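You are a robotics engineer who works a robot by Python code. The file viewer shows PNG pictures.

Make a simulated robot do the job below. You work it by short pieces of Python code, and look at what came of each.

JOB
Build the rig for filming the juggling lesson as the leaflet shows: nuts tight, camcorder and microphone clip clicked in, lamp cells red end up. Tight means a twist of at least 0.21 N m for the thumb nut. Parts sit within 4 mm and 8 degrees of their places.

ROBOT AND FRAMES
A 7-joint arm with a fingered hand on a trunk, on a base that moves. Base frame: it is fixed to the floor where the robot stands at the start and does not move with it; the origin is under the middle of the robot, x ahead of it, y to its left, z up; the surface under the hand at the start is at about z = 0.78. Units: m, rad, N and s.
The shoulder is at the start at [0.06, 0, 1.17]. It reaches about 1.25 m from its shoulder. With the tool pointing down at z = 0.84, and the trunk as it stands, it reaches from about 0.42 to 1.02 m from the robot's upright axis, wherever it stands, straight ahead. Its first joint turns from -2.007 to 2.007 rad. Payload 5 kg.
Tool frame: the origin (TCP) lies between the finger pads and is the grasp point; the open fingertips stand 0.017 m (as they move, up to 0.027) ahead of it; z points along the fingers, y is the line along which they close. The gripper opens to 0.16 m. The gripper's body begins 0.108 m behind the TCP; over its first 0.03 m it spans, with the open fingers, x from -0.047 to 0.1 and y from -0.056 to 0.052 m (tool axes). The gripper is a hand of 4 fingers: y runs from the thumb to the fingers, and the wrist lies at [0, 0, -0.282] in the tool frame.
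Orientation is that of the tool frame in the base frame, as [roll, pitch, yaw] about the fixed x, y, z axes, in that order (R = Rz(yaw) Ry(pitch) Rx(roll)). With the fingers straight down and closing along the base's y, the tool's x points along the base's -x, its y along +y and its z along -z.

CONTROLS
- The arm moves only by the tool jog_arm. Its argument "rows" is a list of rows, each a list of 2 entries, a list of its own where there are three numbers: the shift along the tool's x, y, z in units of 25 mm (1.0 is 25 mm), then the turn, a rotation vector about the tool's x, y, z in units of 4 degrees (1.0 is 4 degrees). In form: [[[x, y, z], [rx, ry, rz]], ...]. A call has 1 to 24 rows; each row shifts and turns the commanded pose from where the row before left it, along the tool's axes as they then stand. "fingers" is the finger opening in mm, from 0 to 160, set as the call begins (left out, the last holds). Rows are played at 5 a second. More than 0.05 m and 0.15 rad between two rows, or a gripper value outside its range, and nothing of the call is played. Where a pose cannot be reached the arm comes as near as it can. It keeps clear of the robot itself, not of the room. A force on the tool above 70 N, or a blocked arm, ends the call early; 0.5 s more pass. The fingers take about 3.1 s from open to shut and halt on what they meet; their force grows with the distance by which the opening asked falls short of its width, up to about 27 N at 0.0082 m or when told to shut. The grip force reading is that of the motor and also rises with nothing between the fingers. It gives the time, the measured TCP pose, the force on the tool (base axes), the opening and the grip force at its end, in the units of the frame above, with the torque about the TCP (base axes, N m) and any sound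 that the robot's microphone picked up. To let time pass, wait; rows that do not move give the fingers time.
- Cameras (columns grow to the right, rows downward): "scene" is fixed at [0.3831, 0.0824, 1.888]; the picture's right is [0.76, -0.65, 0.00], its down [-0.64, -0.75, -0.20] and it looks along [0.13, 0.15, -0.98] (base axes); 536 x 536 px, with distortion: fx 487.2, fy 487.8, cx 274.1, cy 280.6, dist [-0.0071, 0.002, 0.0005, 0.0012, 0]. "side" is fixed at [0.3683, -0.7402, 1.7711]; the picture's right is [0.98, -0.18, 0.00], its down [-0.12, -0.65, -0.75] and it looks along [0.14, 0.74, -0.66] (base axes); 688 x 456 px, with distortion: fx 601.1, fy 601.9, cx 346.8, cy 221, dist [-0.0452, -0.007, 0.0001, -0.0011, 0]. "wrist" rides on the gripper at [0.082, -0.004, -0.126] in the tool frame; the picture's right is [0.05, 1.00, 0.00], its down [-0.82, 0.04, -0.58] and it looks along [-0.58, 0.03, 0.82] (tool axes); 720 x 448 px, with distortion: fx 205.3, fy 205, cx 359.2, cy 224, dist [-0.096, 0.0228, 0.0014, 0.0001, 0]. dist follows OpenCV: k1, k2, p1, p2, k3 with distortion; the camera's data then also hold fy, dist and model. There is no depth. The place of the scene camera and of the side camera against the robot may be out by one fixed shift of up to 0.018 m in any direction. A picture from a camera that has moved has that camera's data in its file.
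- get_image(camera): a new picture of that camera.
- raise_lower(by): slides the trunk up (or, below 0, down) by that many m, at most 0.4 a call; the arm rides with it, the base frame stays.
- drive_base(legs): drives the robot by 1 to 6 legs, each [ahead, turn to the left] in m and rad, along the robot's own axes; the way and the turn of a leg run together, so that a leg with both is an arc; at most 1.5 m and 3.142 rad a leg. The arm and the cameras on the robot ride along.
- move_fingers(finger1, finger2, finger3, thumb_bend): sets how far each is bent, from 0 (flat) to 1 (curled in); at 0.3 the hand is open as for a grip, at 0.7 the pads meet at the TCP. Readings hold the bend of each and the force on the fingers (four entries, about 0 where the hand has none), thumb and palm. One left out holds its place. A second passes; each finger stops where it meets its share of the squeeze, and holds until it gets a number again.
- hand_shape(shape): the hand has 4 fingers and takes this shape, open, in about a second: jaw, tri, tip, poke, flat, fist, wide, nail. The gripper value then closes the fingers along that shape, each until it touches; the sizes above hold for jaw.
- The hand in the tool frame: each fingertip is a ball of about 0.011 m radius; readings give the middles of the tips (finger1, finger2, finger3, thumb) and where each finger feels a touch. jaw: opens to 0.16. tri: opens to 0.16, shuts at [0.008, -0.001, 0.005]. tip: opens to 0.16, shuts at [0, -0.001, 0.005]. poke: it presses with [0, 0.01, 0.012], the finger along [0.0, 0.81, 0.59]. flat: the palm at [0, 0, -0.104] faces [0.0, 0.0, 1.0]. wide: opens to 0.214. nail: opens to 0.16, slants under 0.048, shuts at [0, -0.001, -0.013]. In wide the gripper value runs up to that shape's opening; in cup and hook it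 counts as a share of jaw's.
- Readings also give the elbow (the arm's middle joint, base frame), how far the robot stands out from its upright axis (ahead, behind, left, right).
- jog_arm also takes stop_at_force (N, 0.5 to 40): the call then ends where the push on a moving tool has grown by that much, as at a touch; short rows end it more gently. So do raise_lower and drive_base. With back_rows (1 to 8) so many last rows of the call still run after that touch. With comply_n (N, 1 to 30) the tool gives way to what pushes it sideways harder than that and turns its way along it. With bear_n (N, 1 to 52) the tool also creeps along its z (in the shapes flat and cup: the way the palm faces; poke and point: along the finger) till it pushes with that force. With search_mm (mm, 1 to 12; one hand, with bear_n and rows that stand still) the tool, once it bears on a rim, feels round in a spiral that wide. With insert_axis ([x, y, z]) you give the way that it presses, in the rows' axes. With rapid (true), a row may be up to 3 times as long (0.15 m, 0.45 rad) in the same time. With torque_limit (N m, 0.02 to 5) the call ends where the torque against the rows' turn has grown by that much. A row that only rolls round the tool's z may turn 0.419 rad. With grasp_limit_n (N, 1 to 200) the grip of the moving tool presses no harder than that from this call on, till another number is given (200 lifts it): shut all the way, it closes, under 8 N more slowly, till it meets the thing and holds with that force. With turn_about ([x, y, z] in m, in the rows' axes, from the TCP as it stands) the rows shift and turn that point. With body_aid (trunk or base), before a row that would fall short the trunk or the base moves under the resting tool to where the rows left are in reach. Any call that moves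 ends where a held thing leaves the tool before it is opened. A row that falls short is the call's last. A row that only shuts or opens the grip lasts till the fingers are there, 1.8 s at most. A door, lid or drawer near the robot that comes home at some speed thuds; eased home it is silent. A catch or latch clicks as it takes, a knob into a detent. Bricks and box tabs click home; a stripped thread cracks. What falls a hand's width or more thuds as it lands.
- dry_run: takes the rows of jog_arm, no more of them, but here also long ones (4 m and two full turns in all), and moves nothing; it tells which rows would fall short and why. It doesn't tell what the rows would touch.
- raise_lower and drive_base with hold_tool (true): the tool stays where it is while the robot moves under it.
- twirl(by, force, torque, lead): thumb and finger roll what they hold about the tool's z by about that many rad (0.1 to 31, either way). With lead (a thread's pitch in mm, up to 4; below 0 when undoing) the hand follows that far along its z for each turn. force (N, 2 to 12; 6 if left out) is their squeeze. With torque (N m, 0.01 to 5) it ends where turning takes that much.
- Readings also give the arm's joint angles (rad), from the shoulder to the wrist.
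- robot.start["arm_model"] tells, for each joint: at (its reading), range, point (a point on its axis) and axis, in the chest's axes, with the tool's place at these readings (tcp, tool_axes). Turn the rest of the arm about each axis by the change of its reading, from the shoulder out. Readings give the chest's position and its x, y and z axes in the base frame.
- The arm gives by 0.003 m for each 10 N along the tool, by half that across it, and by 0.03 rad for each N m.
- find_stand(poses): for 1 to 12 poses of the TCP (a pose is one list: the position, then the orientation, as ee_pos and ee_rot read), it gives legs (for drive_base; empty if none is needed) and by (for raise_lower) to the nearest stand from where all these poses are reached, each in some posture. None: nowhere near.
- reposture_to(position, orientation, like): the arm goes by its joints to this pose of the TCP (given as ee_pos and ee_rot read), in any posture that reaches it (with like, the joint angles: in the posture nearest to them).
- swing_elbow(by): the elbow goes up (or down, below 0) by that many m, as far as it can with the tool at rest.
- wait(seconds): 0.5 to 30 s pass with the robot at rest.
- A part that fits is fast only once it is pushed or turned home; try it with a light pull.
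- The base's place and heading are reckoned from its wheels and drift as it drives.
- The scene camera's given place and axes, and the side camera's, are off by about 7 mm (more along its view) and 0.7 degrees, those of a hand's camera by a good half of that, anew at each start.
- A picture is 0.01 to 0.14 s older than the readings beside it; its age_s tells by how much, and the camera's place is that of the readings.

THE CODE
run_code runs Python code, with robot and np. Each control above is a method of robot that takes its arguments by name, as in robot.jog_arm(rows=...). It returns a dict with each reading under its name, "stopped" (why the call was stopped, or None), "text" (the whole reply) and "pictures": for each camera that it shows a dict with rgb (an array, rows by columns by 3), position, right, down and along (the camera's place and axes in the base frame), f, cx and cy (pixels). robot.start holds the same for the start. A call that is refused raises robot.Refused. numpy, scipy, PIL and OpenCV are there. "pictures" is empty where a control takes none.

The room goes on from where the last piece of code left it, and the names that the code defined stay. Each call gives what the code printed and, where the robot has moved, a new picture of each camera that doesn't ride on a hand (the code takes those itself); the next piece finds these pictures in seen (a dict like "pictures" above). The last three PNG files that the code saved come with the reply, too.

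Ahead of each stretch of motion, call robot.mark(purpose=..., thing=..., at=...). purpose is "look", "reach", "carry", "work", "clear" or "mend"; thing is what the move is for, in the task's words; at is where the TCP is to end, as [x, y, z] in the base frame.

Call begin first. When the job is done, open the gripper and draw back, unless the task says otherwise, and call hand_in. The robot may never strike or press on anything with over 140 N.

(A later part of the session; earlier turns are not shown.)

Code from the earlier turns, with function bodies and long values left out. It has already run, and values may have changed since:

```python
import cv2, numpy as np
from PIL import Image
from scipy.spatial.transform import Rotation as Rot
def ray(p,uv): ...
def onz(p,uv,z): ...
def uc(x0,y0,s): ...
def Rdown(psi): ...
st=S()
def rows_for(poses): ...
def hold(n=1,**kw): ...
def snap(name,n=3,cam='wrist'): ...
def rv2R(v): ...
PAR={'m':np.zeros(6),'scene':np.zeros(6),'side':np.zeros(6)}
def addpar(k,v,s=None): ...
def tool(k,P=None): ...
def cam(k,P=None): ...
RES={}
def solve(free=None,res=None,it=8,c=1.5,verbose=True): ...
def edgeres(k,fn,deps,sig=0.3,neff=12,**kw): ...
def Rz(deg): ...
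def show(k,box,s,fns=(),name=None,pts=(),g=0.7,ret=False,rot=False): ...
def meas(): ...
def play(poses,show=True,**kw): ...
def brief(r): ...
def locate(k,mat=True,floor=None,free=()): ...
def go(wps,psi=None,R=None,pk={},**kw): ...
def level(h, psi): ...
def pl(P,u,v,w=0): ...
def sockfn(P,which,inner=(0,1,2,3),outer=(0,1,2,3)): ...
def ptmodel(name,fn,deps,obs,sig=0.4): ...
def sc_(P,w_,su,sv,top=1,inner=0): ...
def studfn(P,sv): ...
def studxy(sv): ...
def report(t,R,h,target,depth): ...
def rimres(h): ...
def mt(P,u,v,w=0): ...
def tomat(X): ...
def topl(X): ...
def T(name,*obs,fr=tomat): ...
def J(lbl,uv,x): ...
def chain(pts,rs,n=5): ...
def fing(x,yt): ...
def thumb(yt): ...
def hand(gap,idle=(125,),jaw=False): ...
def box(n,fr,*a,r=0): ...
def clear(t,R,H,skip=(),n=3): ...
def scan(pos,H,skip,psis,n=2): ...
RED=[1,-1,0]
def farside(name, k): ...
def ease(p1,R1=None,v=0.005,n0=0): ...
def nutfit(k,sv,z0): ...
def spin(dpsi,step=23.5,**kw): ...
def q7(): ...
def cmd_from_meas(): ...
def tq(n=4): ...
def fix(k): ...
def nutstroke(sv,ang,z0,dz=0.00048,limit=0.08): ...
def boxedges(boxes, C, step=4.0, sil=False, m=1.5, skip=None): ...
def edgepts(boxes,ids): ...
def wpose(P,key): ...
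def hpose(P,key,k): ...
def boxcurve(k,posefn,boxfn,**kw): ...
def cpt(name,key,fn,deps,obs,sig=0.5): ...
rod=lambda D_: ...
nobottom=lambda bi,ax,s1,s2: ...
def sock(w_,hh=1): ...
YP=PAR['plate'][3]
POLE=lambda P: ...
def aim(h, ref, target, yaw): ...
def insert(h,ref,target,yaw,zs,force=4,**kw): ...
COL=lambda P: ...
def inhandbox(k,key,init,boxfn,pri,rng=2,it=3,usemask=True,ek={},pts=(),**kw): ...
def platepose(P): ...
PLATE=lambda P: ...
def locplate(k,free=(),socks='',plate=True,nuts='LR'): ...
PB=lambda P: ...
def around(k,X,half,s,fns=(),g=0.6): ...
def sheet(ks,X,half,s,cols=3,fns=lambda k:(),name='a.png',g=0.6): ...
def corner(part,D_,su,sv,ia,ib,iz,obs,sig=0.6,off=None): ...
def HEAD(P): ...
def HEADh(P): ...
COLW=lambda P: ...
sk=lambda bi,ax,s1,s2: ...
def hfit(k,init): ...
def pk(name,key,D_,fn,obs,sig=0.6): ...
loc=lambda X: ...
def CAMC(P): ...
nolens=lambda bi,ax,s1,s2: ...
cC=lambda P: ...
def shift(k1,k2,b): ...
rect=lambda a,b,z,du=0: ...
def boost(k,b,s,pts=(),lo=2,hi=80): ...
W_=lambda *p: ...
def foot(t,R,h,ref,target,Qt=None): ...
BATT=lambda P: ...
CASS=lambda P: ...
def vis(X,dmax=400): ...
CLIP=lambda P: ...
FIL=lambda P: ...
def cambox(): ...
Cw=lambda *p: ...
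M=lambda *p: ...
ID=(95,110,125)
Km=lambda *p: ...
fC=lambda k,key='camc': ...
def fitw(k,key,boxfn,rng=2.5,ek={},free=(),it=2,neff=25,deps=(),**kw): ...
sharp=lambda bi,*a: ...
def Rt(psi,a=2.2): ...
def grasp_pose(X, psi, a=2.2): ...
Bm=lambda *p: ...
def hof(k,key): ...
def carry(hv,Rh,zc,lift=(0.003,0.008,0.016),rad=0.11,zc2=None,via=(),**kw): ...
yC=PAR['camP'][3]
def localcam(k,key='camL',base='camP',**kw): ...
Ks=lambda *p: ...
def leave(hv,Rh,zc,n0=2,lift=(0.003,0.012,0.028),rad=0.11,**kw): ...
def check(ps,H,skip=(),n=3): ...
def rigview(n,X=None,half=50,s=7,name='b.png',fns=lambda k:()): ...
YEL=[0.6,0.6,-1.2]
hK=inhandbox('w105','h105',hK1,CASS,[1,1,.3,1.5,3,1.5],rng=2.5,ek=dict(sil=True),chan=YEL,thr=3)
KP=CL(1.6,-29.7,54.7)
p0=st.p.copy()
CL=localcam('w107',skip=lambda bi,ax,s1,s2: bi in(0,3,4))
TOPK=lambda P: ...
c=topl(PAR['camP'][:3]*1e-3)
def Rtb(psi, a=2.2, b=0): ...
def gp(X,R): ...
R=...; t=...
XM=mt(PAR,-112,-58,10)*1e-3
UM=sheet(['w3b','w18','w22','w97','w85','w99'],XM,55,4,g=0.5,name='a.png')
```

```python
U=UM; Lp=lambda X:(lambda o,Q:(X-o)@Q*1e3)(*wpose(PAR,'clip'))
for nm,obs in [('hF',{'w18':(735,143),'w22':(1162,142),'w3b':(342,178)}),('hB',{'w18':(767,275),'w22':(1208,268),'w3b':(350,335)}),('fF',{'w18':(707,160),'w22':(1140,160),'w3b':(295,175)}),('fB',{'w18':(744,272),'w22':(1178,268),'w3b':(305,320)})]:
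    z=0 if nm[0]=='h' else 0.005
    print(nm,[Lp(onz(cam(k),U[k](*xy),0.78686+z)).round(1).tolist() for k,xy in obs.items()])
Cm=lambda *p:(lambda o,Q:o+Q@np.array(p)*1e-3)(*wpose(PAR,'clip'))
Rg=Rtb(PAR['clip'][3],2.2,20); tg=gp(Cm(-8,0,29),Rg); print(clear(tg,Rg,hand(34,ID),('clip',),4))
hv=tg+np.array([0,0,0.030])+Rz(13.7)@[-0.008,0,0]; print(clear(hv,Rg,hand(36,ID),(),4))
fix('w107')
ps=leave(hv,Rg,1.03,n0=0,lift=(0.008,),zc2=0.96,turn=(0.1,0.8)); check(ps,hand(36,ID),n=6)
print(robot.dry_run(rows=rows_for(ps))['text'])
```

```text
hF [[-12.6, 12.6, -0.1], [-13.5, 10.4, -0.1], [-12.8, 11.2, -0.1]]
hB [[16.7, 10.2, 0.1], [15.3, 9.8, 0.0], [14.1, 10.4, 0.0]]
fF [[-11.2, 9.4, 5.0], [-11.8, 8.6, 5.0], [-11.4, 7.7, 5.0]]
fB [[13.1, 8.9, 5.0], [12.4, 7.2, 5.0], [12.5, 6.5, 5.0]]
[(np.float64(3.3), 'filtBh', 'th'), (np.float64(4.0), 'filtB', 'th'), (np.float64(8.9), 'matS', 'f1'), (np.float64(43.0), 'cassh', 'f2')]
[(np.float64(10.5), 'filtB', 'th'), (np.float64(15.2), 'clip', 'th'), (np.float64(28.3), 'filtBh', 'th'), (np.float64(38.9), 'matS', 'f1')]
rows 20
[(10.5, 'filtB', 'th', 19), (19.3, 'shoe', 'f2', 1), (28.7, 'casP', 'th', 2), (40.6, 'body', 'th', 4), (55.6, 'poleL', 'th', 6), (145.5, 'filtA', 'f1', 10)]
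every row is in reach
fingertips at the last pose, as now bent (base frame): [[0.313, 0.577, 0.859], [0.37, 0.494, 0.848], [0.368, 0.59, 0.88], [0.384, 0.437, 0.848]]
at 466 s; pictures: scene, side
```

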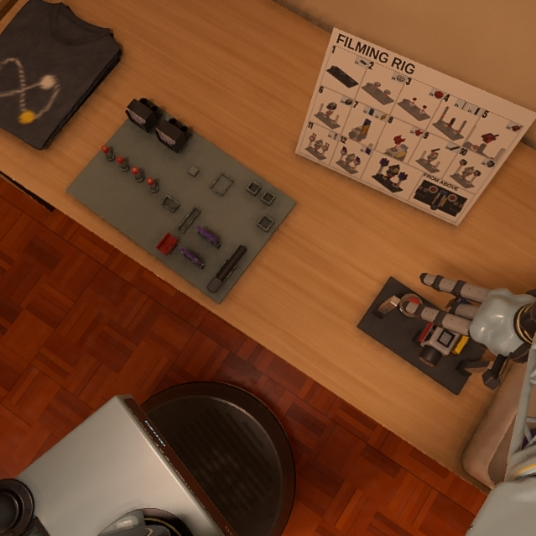

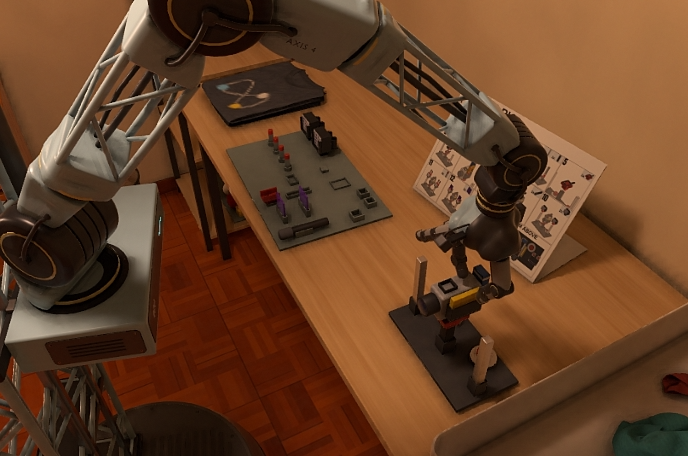

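```python
robot.mark(purpose='reach',thing='microphone clip',at=list(tg))
r=play(ps,fingers=35)
snap('w108'); locate('w108'); t,R=tool('w108'); print('tcp-hover (u,v,w)',((t-hv)@Rz(13.7)*1e3).round(1),np.degrees(Rot.from_matrix(Rg.T@R).as_rotvec()))
bc=lambda k,key,fn,**kw: boxcurve(k,lambda P:wpose(P,key),fn,**kw)
show('w108',(180,60,500,330),4,fns=[bc('w108','clip',CLIP),bc('w108','filA',FIL),bc('w108','filB',FIL)],name='a.png');
```

```text
t=470.3 pos=[0.3753 0.466  0.8527] psi=14.37 tilt=[18.47  6.9 ] F=[0.3, -0.2, 0.8] T=[0.01, 0.0, -0.01] gap=0.0337 grip=0.1 ff=[0.0, 0.0, 0.0, 0.0, 0.0, 0.0]
tcp-hover (u,v,w) [-0.3  0.9  1.6] [-0.1191 -0.0086  0.1859]
at 470 s; pictures: scene, side, a.png
```

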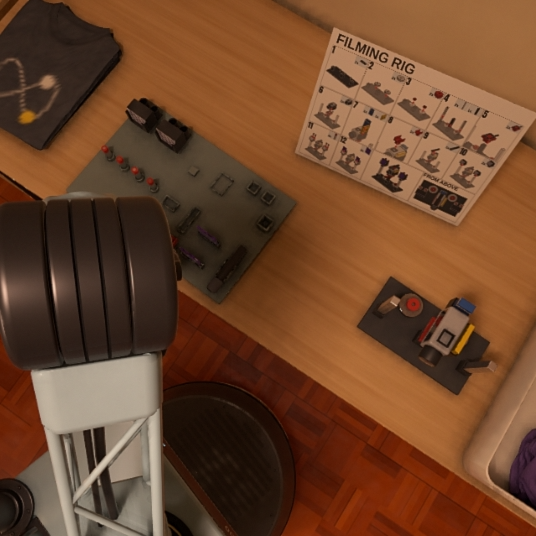

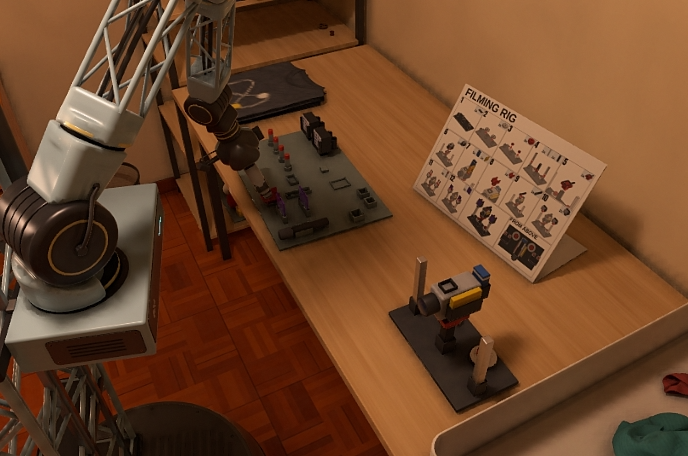

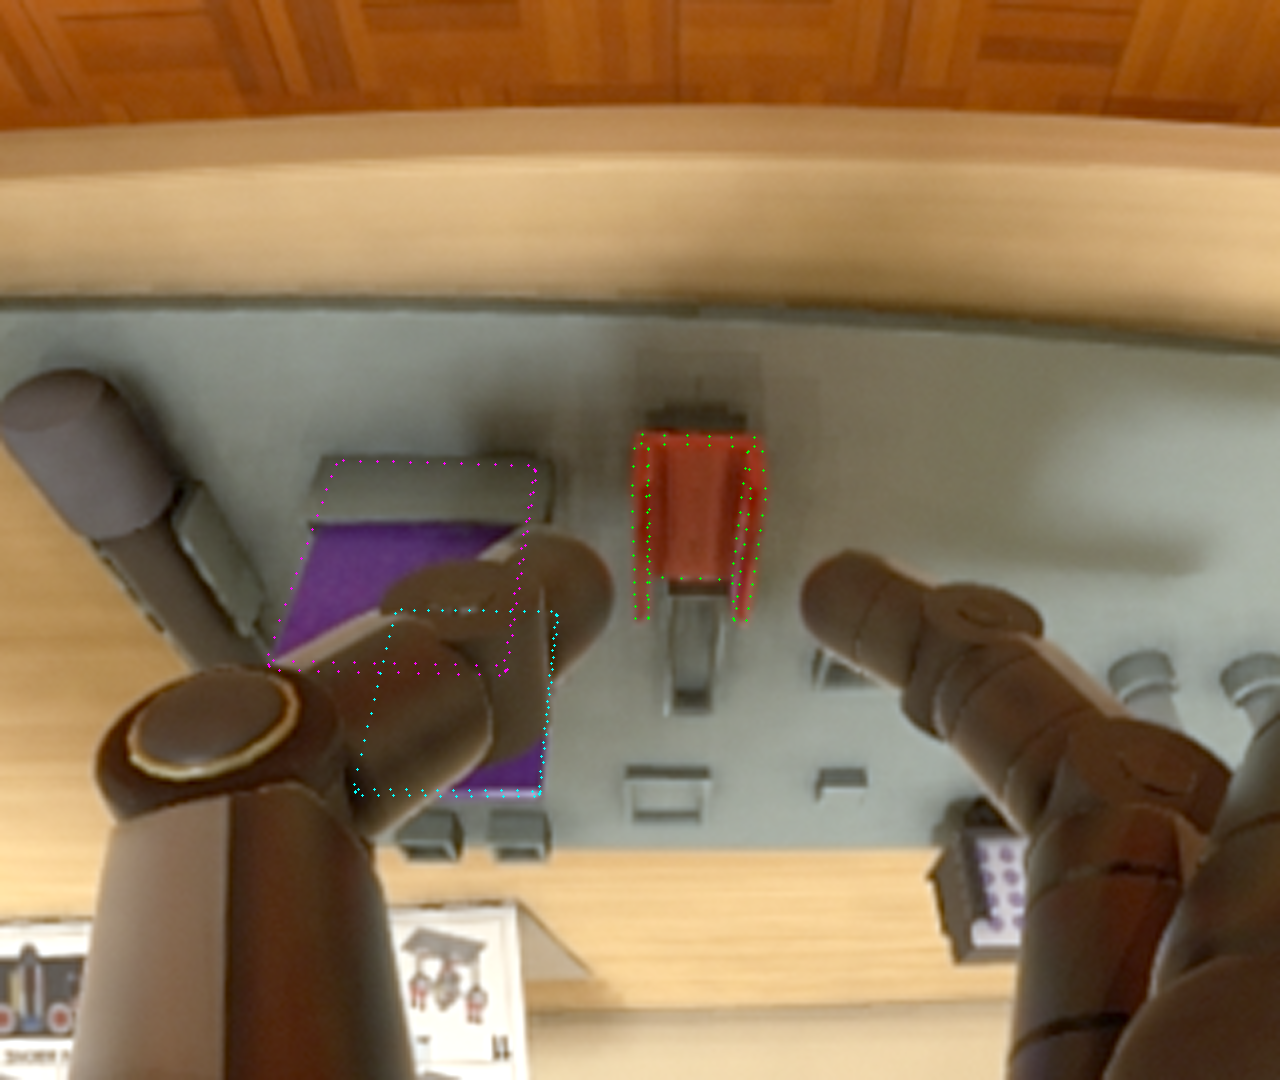

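```python
fix('w108'); tg=gp(Cm(-8,0.5,28.7),Rg)
robot.mark(purpose='reach',thing='microphone clip',at=list(tg))
p0=st.p.copy(); dv=((tg-p0)@Rz(13.7))[1]; ev=Rz(13.7)[:,1]
ps=[(p0+(tg-p0-dv*ev)*f+dv*ev*min(1,f*3),Rg) for f in np.linspace(0,1,8)[1:]]
r=play(ps,stop_at_force=3)
snap('w109',2); locate('w109'); t,R=tool('w109'); e=(t-tg)@Rz(13.7)*1e3; print('tcp-tg',e.round(1))
if not r['stopped'] and abs(e[1])<1.5 and abs(e[2])<2:
    r=hold(3,fingers=5,grasp_limit_n=24)
snap('w110',2); locate('w110'); t,R=tool('w110'); print('tcp-tg',((t-tg)@Rz(13.7)*1e3).round(1))
hM0=hof('w110','clip'); print(hM0)
show('w110',(220,100,500,330),4.5,fns=[bc('w110','clip',CLIP),bc('w110','filB',FIL)],name='a.png');
```

```text
t=472.6 pos=[0.3836 0.4682 0.8213] psi=14.43 tilt=[18.5   6.78] F=[-1.2, 2.5, 0.4] T=[0.0, 0.01, 0.0] gap=0.0347 grip=0.0 ff=[0.0, 0.0, 0.0, 0.1, 2.1, 0.1] || touch: [-, -, -, [-0.0054, -0.0374, 0.0121]] | stopped in row 7: the force on the tool changed by as much as was asked; the commanded pose now lies on the row's line, as far along as the tool got
tcp-tg [0.5 0.3 0.6]
tcp-tg [0.5 0.2 0.7]
[ 3.0961 -2.6221 35.1138  2.2129 20.2416  0.2613]
at 473 s; pictures: scene, side, a.png
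```

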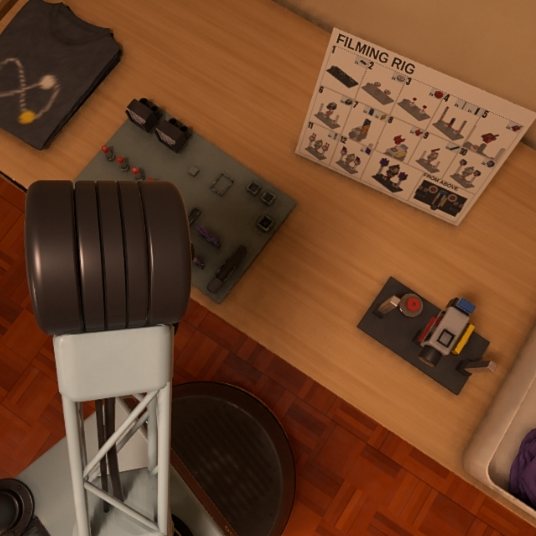

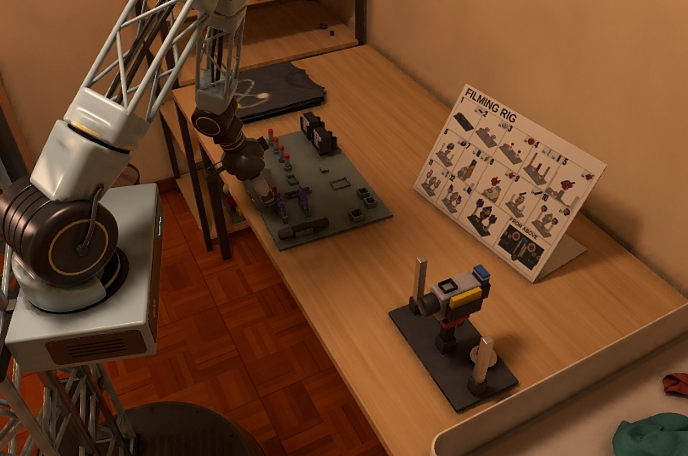

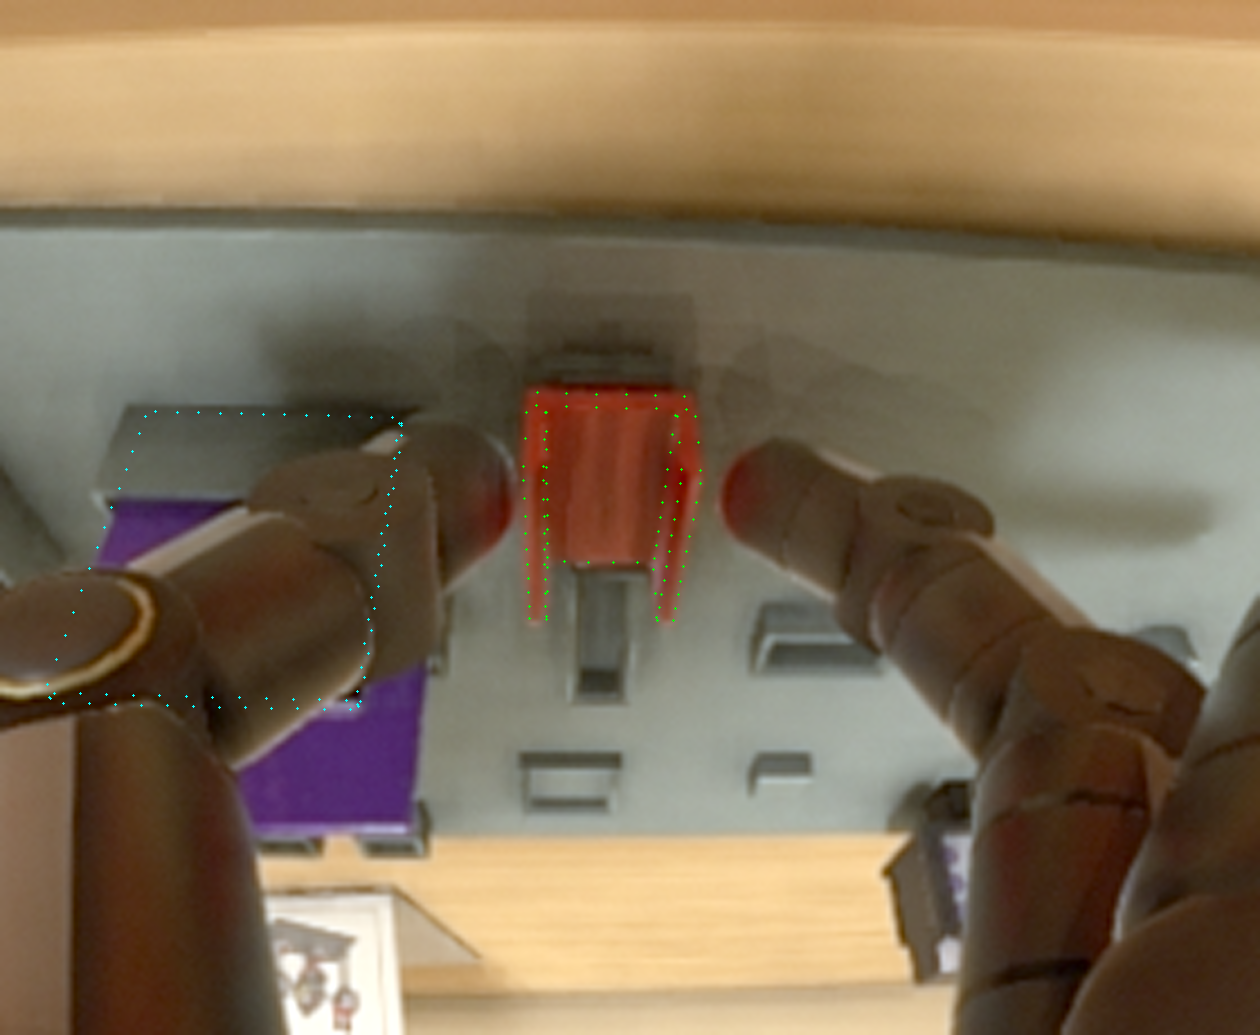

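```python
robot.mark(purpose='reach',thing='microphone clip',at=list(tg))
r=hold(3,fingers=5,grasp_limit_n=24)
snap('w111',2); locate('w111'); t,R=tool('w111'); print('tcp-tg',((t-tg)@Rz(13.7)*1e3).round(1))
hM0=hof('w111','clip'); print(hM0)
OUT=lambda bi,ax,s1,s2: False
hM1=inhandbox('w111','h111',hM0,CLIP,[1,1.5,.3,2,1,1.5],rng=2.5,ek=dict(sil=True),chan=RED,thr=3)
show('w111',(220,100,500,330),4.5,fns=['h111',bc('w111','filB',FIL)],name='a.png');
```

```text
t=474.3 pos=[0.3847 0.4687 0.8214] psi=14.47 tilt=[18.38  7.02] F=[-0.1, 0.8, -0.2] T=[-0.02, 0.0, -0.02] gap=0.0207 grip=23.6 ff=[0.1, 24.4, 0.1, 0.0, 24.5, 0.0] || mean force: [-0.17, 0.26, 0.47] | touch: [-, [-0.0003, 0.0142, 0.0063], -, [0.0, -0.0138, 0.0042]]
tcp-tg [ 0.6 -0.6  0.9]
[ 3.3043 -1.8166 35.3344  2.2611 20.1969  0.2818]
h111 [ 2.1  -0.62 35.14  1.9  18.84  0.24] [0.23 0.35 0.29 0.79 0.3  0.28] n 23 med 0.57
at 474 s; pictures: scene, side, a.png
```

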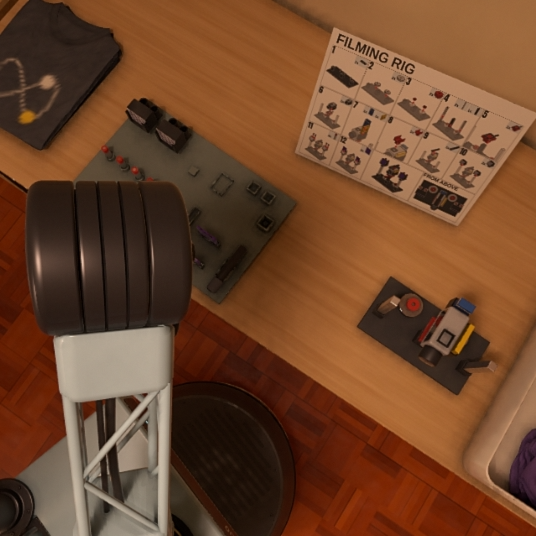

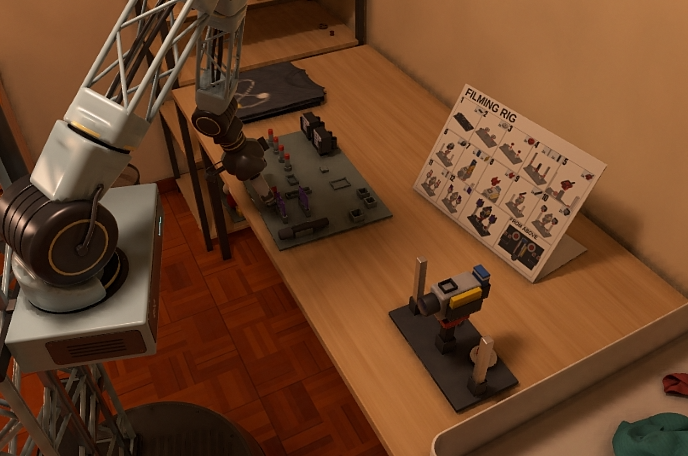

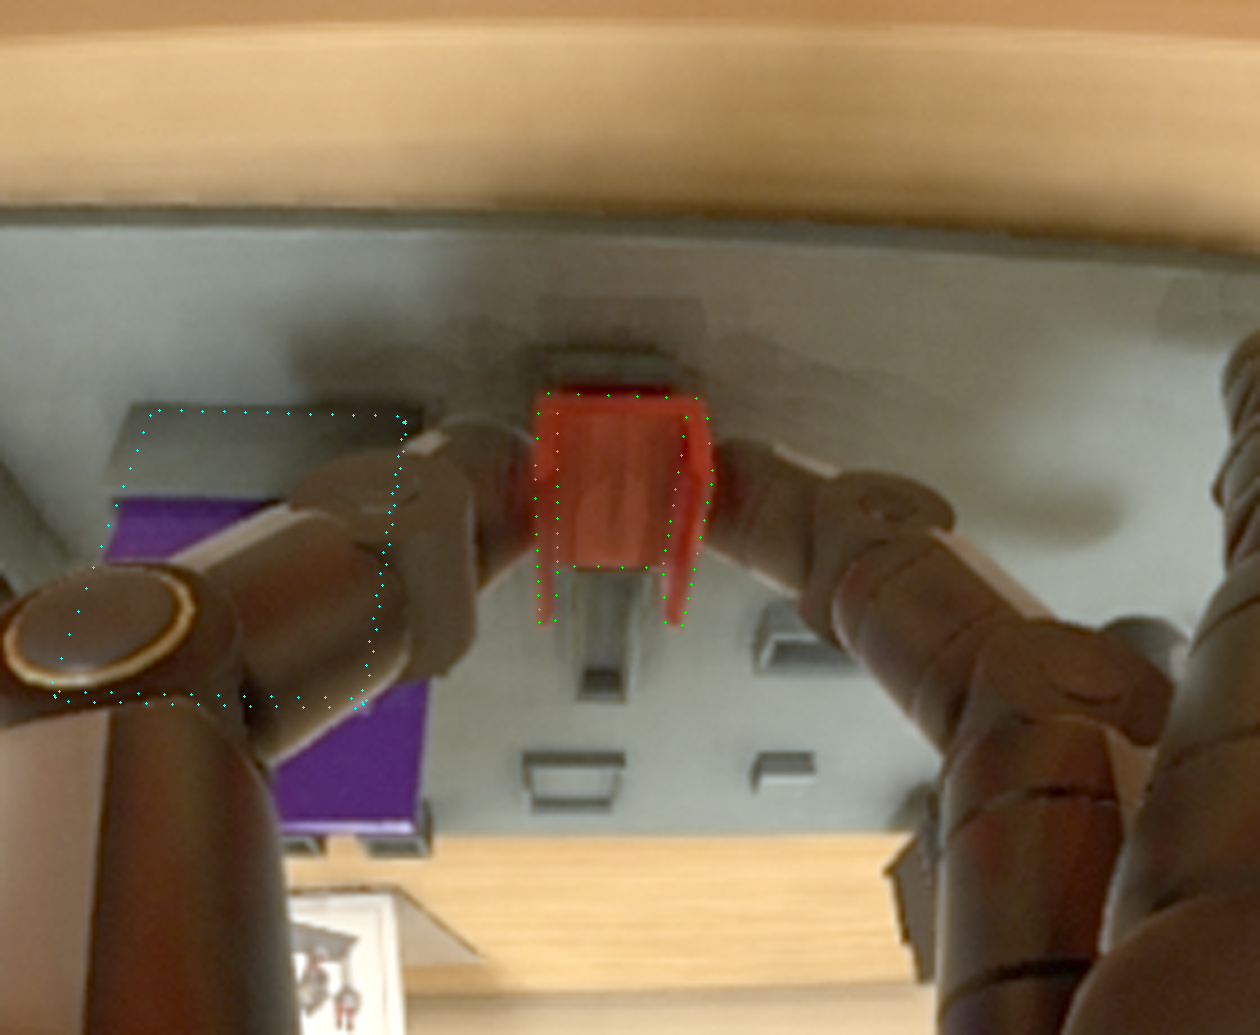

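```python
nofront=lambda bi,ax,s1,s2: False
for it in range(2):
    for k in ['w17','w18','w52','w53','w97','w99','w102','w108','w109']:
        RES['e_clip_'+k]=edgeres(k,bc(k,'clip',CLIP,sil=True,skip=lambda bi,ax,s1,s2:(bi==1 and ax==0 and s1==1) or (bi==2 and ax==0 and s1==0) or (bi>0 and ax<2 and s2==0) or (bi>0 and ax==2 and s2==(1 if bi==1 else 0))),['clip','clipD'],rng=2,neff=15,chan=RED,thr=3)
    solve(free=['clip','clipD'])
print(PAR['clip'],PAR['clipD'])
CSK=dict(sil=True,skip=lambda bi,ax,s1,s2:(bi==1 and ax==0 and s1==1) or (bi==2 and ax==0 and s1==0) or (bi>0 and ax<2 and s2==0) or (bi>0 and ax==2 and s2==(1 if bi==1 else 0)))
h=hof('w109','clip'); print(h); inhandbox('w109','h109',h,CLIP,[1,1.5,.3,1.5,1,1.5],rng=2.5,ek=CSK,chan=RED,thr=3)
hM0=hof('w111','clip'); print(hM0)
hM1=inhandbox('w111','h111',hM0,CLIP,[1,1.5,.3,1.5,1,1.5],rng=2.5,ek=CSK,chan=RED,thr=3)
fix('w111')
hv,Rh=aim(hM0,[0.3,0,0],Cw(-18.3,0,76.3+10),PAR['camP'][3])
ps=carry(hv,Rh,1.05,lift=(0.003,0.008,0.016))
eu=Rz(13.7)[:,0]
ps=[(p-eu*0.010*np.clip((i-1)/3,0,1)*np.clip((12-i)/5,0,1),R) for i,(p,R) in enumerate(ps)]
check(ps,hand(27,ID),('clip',),n=6); print(robot.dry_run(rows=rows_for(ps))['text'])
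```

```text
rms(sig) 1.21 297
rms(sig) 1.19 347
[392.2348 469.3094 786.862   13.6648   0.2397   0.0805] [21.83   13.6505 18.9267 36.5943 10.1791 22.8511]
[ 3.2085 -2.4957 35.051   2.001  20.0664  0.3576]
h109 [ 3.18 -2.89 35.05  2.54 19.95  0.35] [0.22 0.31 0.26 0.57 0.3  0.2 ] n 31 med 0.3
[ 3.4099 -1.6452 35.303   2.0497 20.0128  0.3713]
h111 [ 2.35 -1.17 35.19  2.53 19.88  0.1 ] [0.22 0.64 0.28 1.04 0.3  0.87] n 16 med 0.23
rows 24
[(4.9, 'filtB', 'th', 1), (31.5, 'shoe', 'th', 23), (80.3, 'body', 'th', 19), (99.3, 'poleL', 'th', 18)]
every row is in reach
fingertips at the last pose, as now bent (base frame): [[0.61, 0.037, 1.019], [0.662, -0.037, 1.021], [0.666, 0.048, 1.038], [0.673, -0.079, 1.022]]
at 474 s; pictures: scene, side
```

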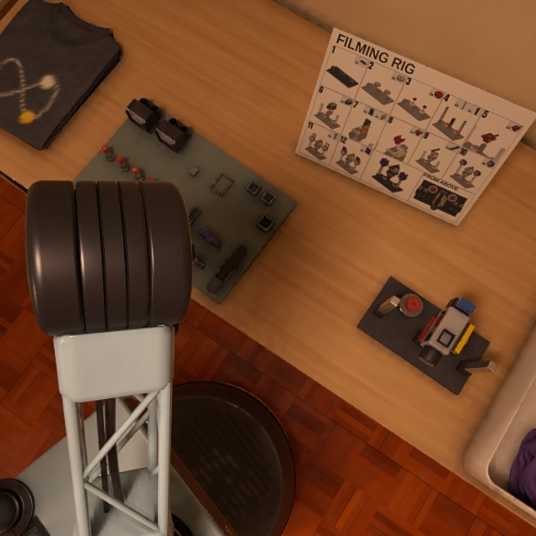

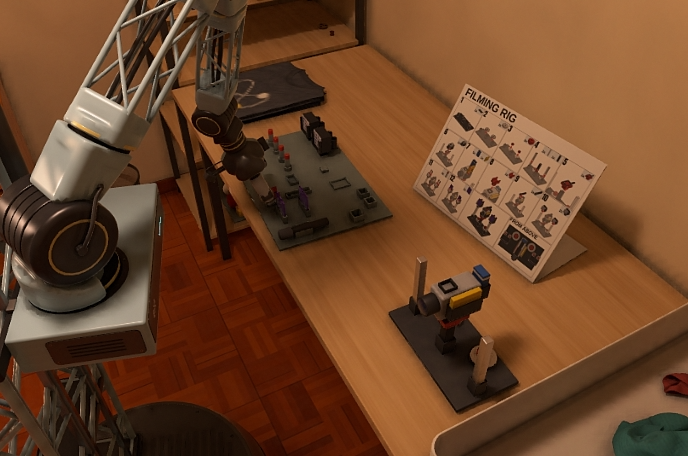

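```python
robot.mark(purpose='carry',thing='microphone clip',at=list(hv-[0,0,0.018]))
print(max(np.linalg.norm(b[0]-a[0]) for a,b in zip(ps,ps[1:])))
r=play(ps)
snap('w112'); locplate('w112'); t,R=tool('w112')
hM=inhandbox('w112','h112',hM1,CLIP,[1,1,.3,1.5,3,1.5],rng=2.5,ek=CSK,chan=RED,thr=3)
CL=localcam('w112',skip=lambda bi,ax,s1,s2: bi in(0,3,4))
SH=CL(-18.3,0,76.3); foot(t,R,hM,[0.3,0,0],SH)
show('w112',(270,130,450,300),7,fns=['h112']+fC('w112','camL'),name='a.png'); rigview(112,Cw(-18,0,80),35,10)
```

```text
0.04474128171021034
t=479.6 pos=[ 0.667  -0.058   1.0268] psi=15.35 tilt=[18.43  6.51] F=[-0.6, 0.3, -0.3] T=[-0.03, 0.0, 0.02] gap=0.0207 grip=24.8 ff=[0.0, 24.0, 0.0, 0.0, 23.9, 0.1] || touch: [-, [0.0002, 0.0148, 0.0061], -, [0.0003, -0.0131, 0.0041]]
h112 [ 2.63 -1.01 35.21  2.82 20.79 -0.03] [0.25 0.62 0.29 1.   0.35 0.89] n 10 med 0.1
camL [690.53 -53.5  903.04  14.96  -0.21   0.33] [0.37 0.2  0.19 0.3  0.17 0.19] n 49 med 0.96
local-base [-0.49 -0.99  0.15]
ref-target (u,v,w) mm [ 3.   2.3 13. ] tilt [0.6 1.5] yaw 14.9 tcp-cmd [1.7 1.8 2.9]
at 480 s; pictures: scene, side, a.png, b.png
```

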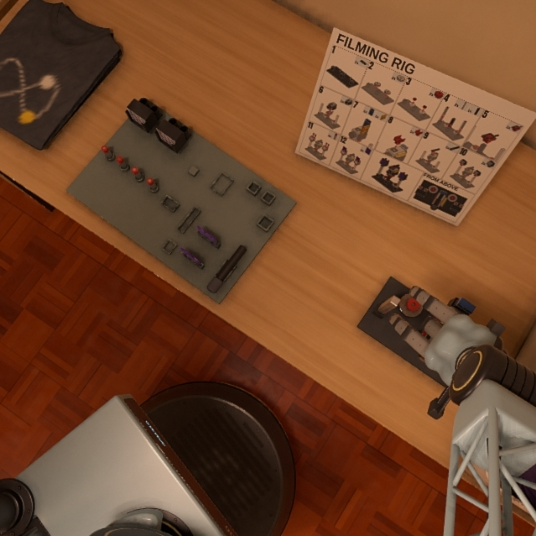

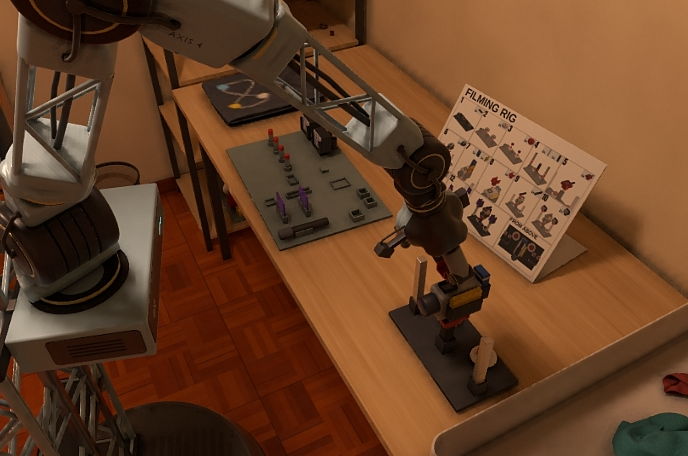

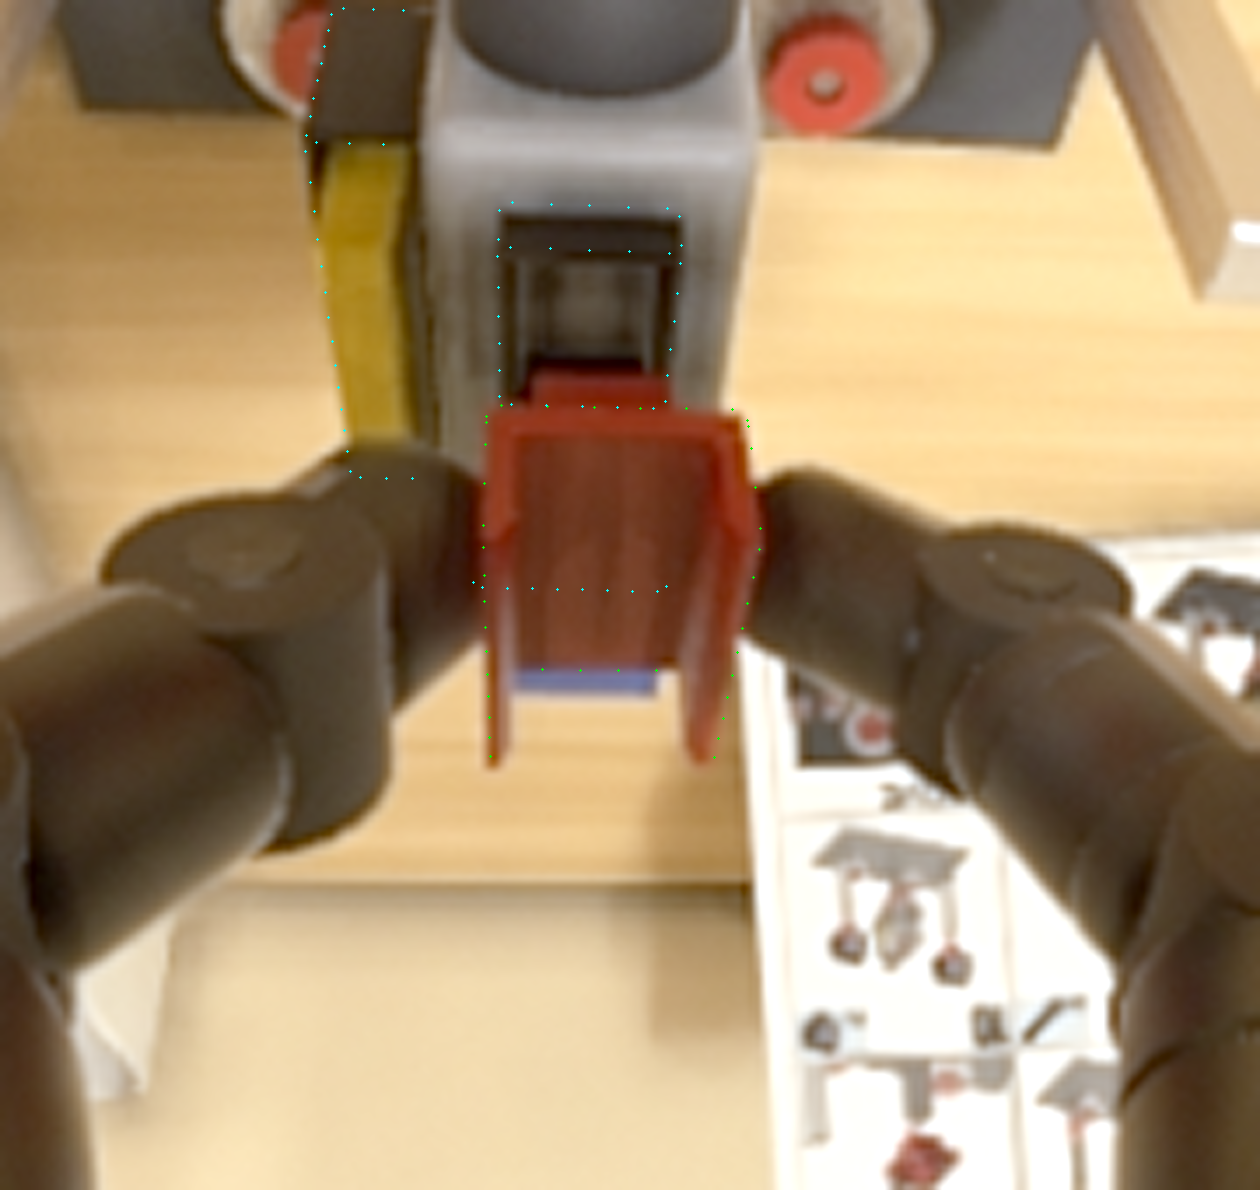

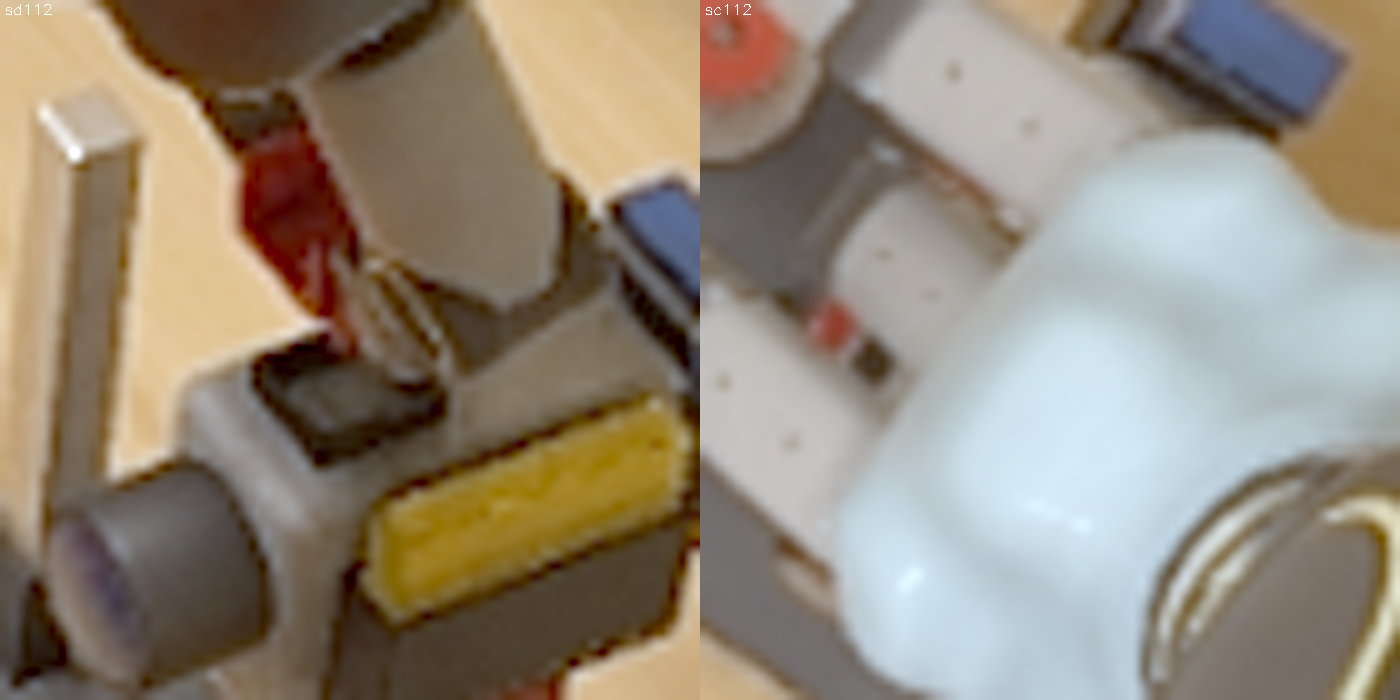

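```python
u_=uc(270,130,7); q=cam('w112'); o,Q=hpose(PAR,'h112','w112')
def onplane(q,uv,o,Q,z=0,ax=2):
    c,d=ray(q,uv) if isinstance(ray(q,uv),tuple) else (q['position'],ray(q,uv))
    c=(c-o)@Q*1e3; d=d@Q; return c+d*(z-c[ax])/d[ax]
for p_ in [(532,371),(671,375)]: print('foot',onplane(q,u_(*p_),o,Q).round(1))
o2,Q2=wpose(PAR,'camL')
for p_ in [(499,254),(684,259)]: print('shoe top',onplane(q,u_(*p_),o2,Q2,76.3).round(1))
for p_ in [(501,212),(681,218)]: print('shoe bottom (u=-31.7)',onplane(q,u_(*p_),o2,Q2,-31.7,0).round(1))
Image.fromarray(boost('w112',(330,150,380,200),22,(),1,85)).save('a.png')
```

```text
foot [-8.3 -8.9  0. ]
foot [-8.1  7.8  0. ]
shoe top [-30.6 -11.   76.3]
shoe top [-30.8  11.6  76.3]
shoe bottom (u=-31.7) [-31.7 -11.   69.6]
shoe bottom (u=-31.7) [-31.7  11.4  69.5]
at 480 s; pictures: a.png
```

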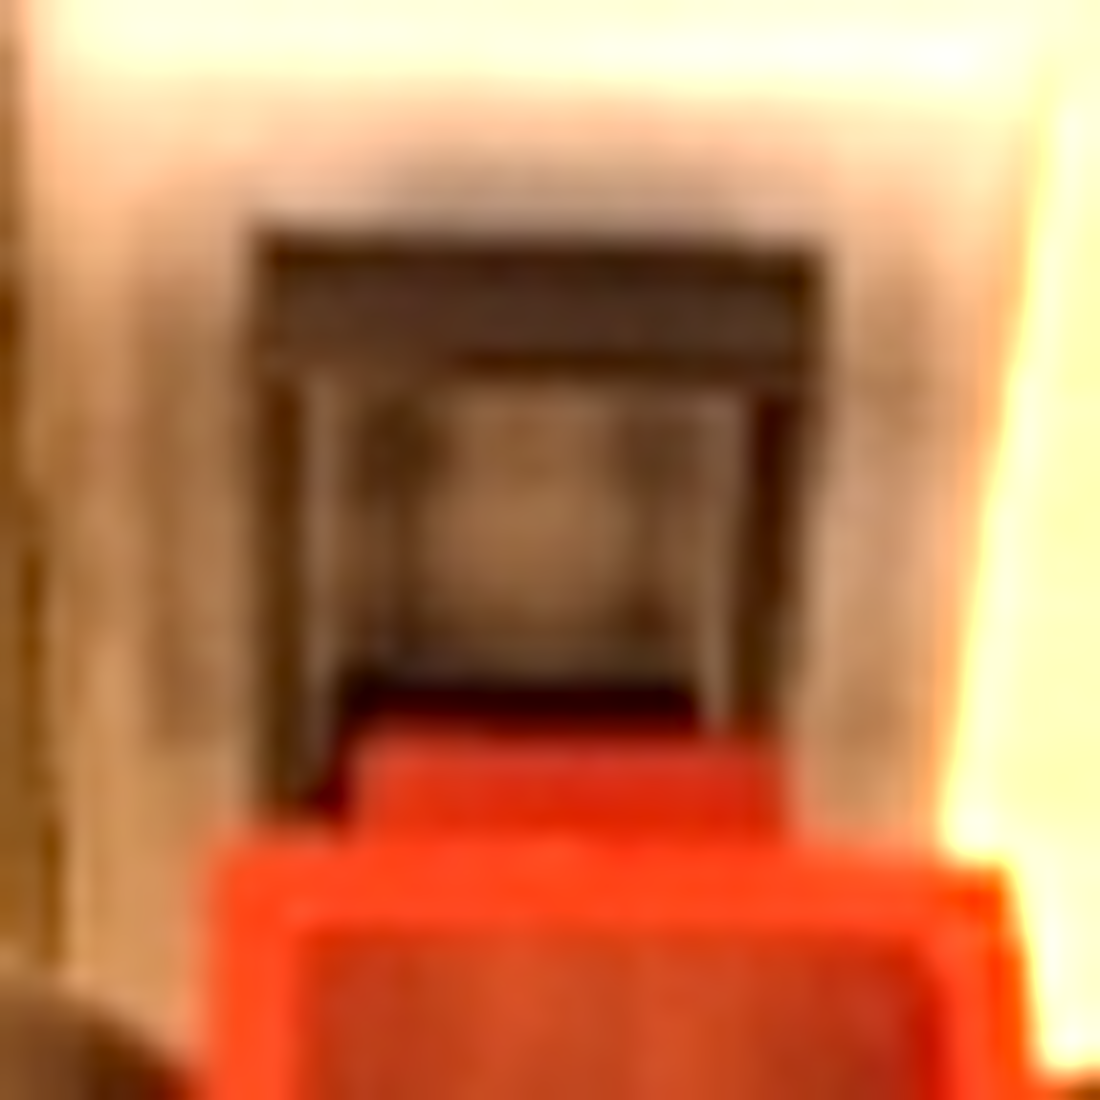

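```python
fix('w112'); REFM=[1.0,-0.4,0]; SH=CL(-17.9,0.2,76.3)
hM[4]=20.4
robot.mark(purpose='work',thing='microphone clip',at=list(aim(hM,REFM,SH-[0,0,0.007],PAR['camL'][3])[0]))
r,p=insert(hM,REFM,SH,PAR['camL'][3],[6,3,1,-1,-3,-5,-7,-9,-11],force=5)
snap('w113'); locplate('w113'); t,R=tool('w113')
hM2=inhandbox('w113','h113',hM,CLIP,[1,1,.3,1.5,3,1.5],rng=2.5,ek=CSK,chan=RED,thr=3)
foot(t,R,hM2,REFM,SH)
show('w113',(270,130,450,300),7,fns=['h113']+fC('w113','camL'),name='a.png');
```

```text
t=482.3 pos=[ 0.6623 -0.0607  1.0044] psi=15.64 tilt=[18.83  8.11] F=[0.1, -0.3, 1.6] T=[0.03, 0.0, 0.01] gap=0.0208 grip=24.6 ff=[0.1, 24.5, 0.0, 0.0, 24.4, 0.1] || touch: [-, [0.0007, 0.014, 0.0059], -, [-0.0005, -0.0144, 0.0043]] | heard: snap | stopped in row 10: the force on the tool changed by as much as was asked; the commanded pose now lies on the row's line, as far along as the tool got
depth mm 9.2
h113 [ 1.79 -1.02 35.06  2.39 18.76 -0.01] [0.25 0.61 0.29 1.   0.36 0.9 ] n 16 med 0.78
ref-target (u,v,w) mm [ 0.2  0.2 -8.1] tilt [-1.7 -1. ] yaw 15.2 tcp-cmd [-0.7 -0.1  0.6]
at 482 s; pictures: scene, side, a.png
```

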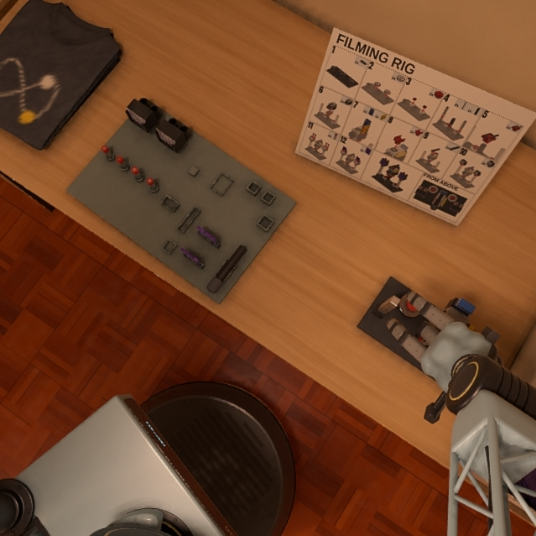

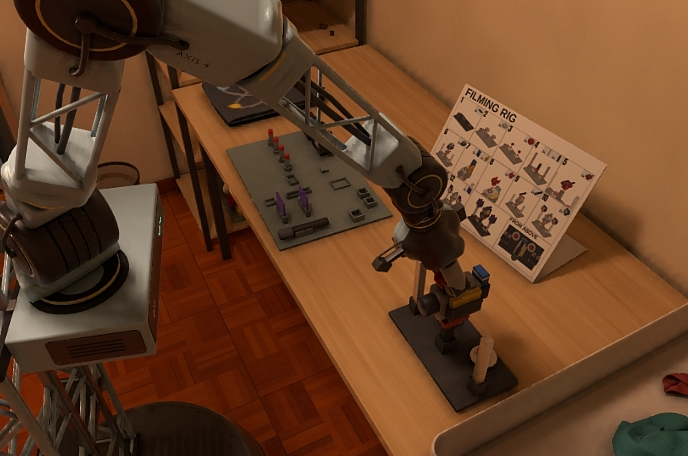

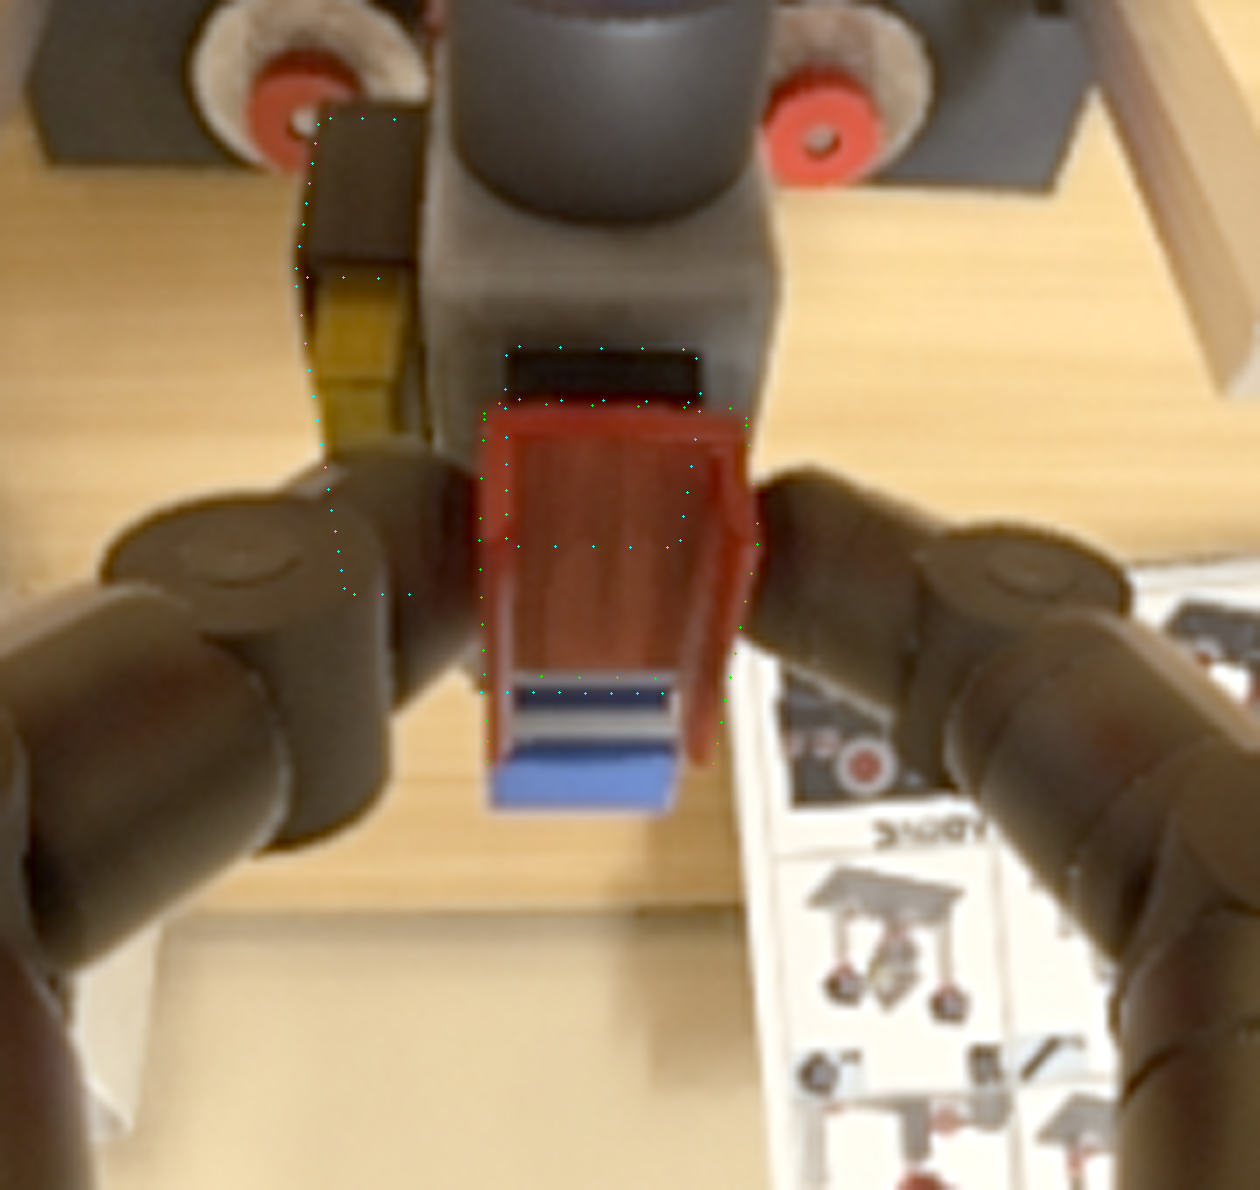

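```python
robot.mark(purpose='work',thing='microphone clip',at=list(st.p))
p0=st.p.copy(); z0=meas()[2]
r=play([(p0-[0,0,z],st.R) for z in (0.0015,0.0025,0.0025,0.0025)]); print(round((meas()[2]-z0)*1e3,1))
r=play([(p0+[0,0,z],st.R) for z in (0.0,0.002,0.0025,0.0025,0.0025,0.0025)]); print(round((meas()[2]-z0)*1e3,1))
snap('w114'); locplate('w114'); t,R=tool('w114'); foot(t,R,hM2,REFM,SH)
show('w114',(270,130,450,300),7,fns=fC('w114','camL'),name='a.png');
```

```text
t=483.2 pos=[ 0.6622 -0.0609  1.004 ] psi=15.72 tilt=[18.91  8.21] F=[-0.1, -0.1, 6.6] T=[0.0, 0.01, -0.02] gap=0.0207 grip=24.4 ff=[0.0, 24.9, 0.1, 0.0, 24.6, 0.0] || mean force: [-0.93, 0.51, 5.53] | touch: [-, [0.0005, 0.0145, 0.0058], -, [-0.0004, -0.0141, 0.0043]]
-0.2
t=484.5 pos=[ 0.6629 -0.061   1.0051] psi=15.67 tilt=[18.68  8.03] F=[0.9, 0.3, -4.0] T=[0.04, 0.01, 0.01] gap=0.0204 grip=24.2 ff=[0.1, 23.8, 0.0, 0.0, 23.7, 0.1] || mean force: [0.53, 0.22, -3.61] | touch: [-, [-0.0004, 0.014, 0.0052], -, [-0.0007, -0.0148, 0.004]]
1.6
ref-target (u,v,w) mm [ 0.5  0.2 -7.1] tilt [-1.6 -1. ] yaw 15.2 tcp-cmd [-0.3 -0.  -0.9]
at 485 s; pictures: scene, side, a.png
```

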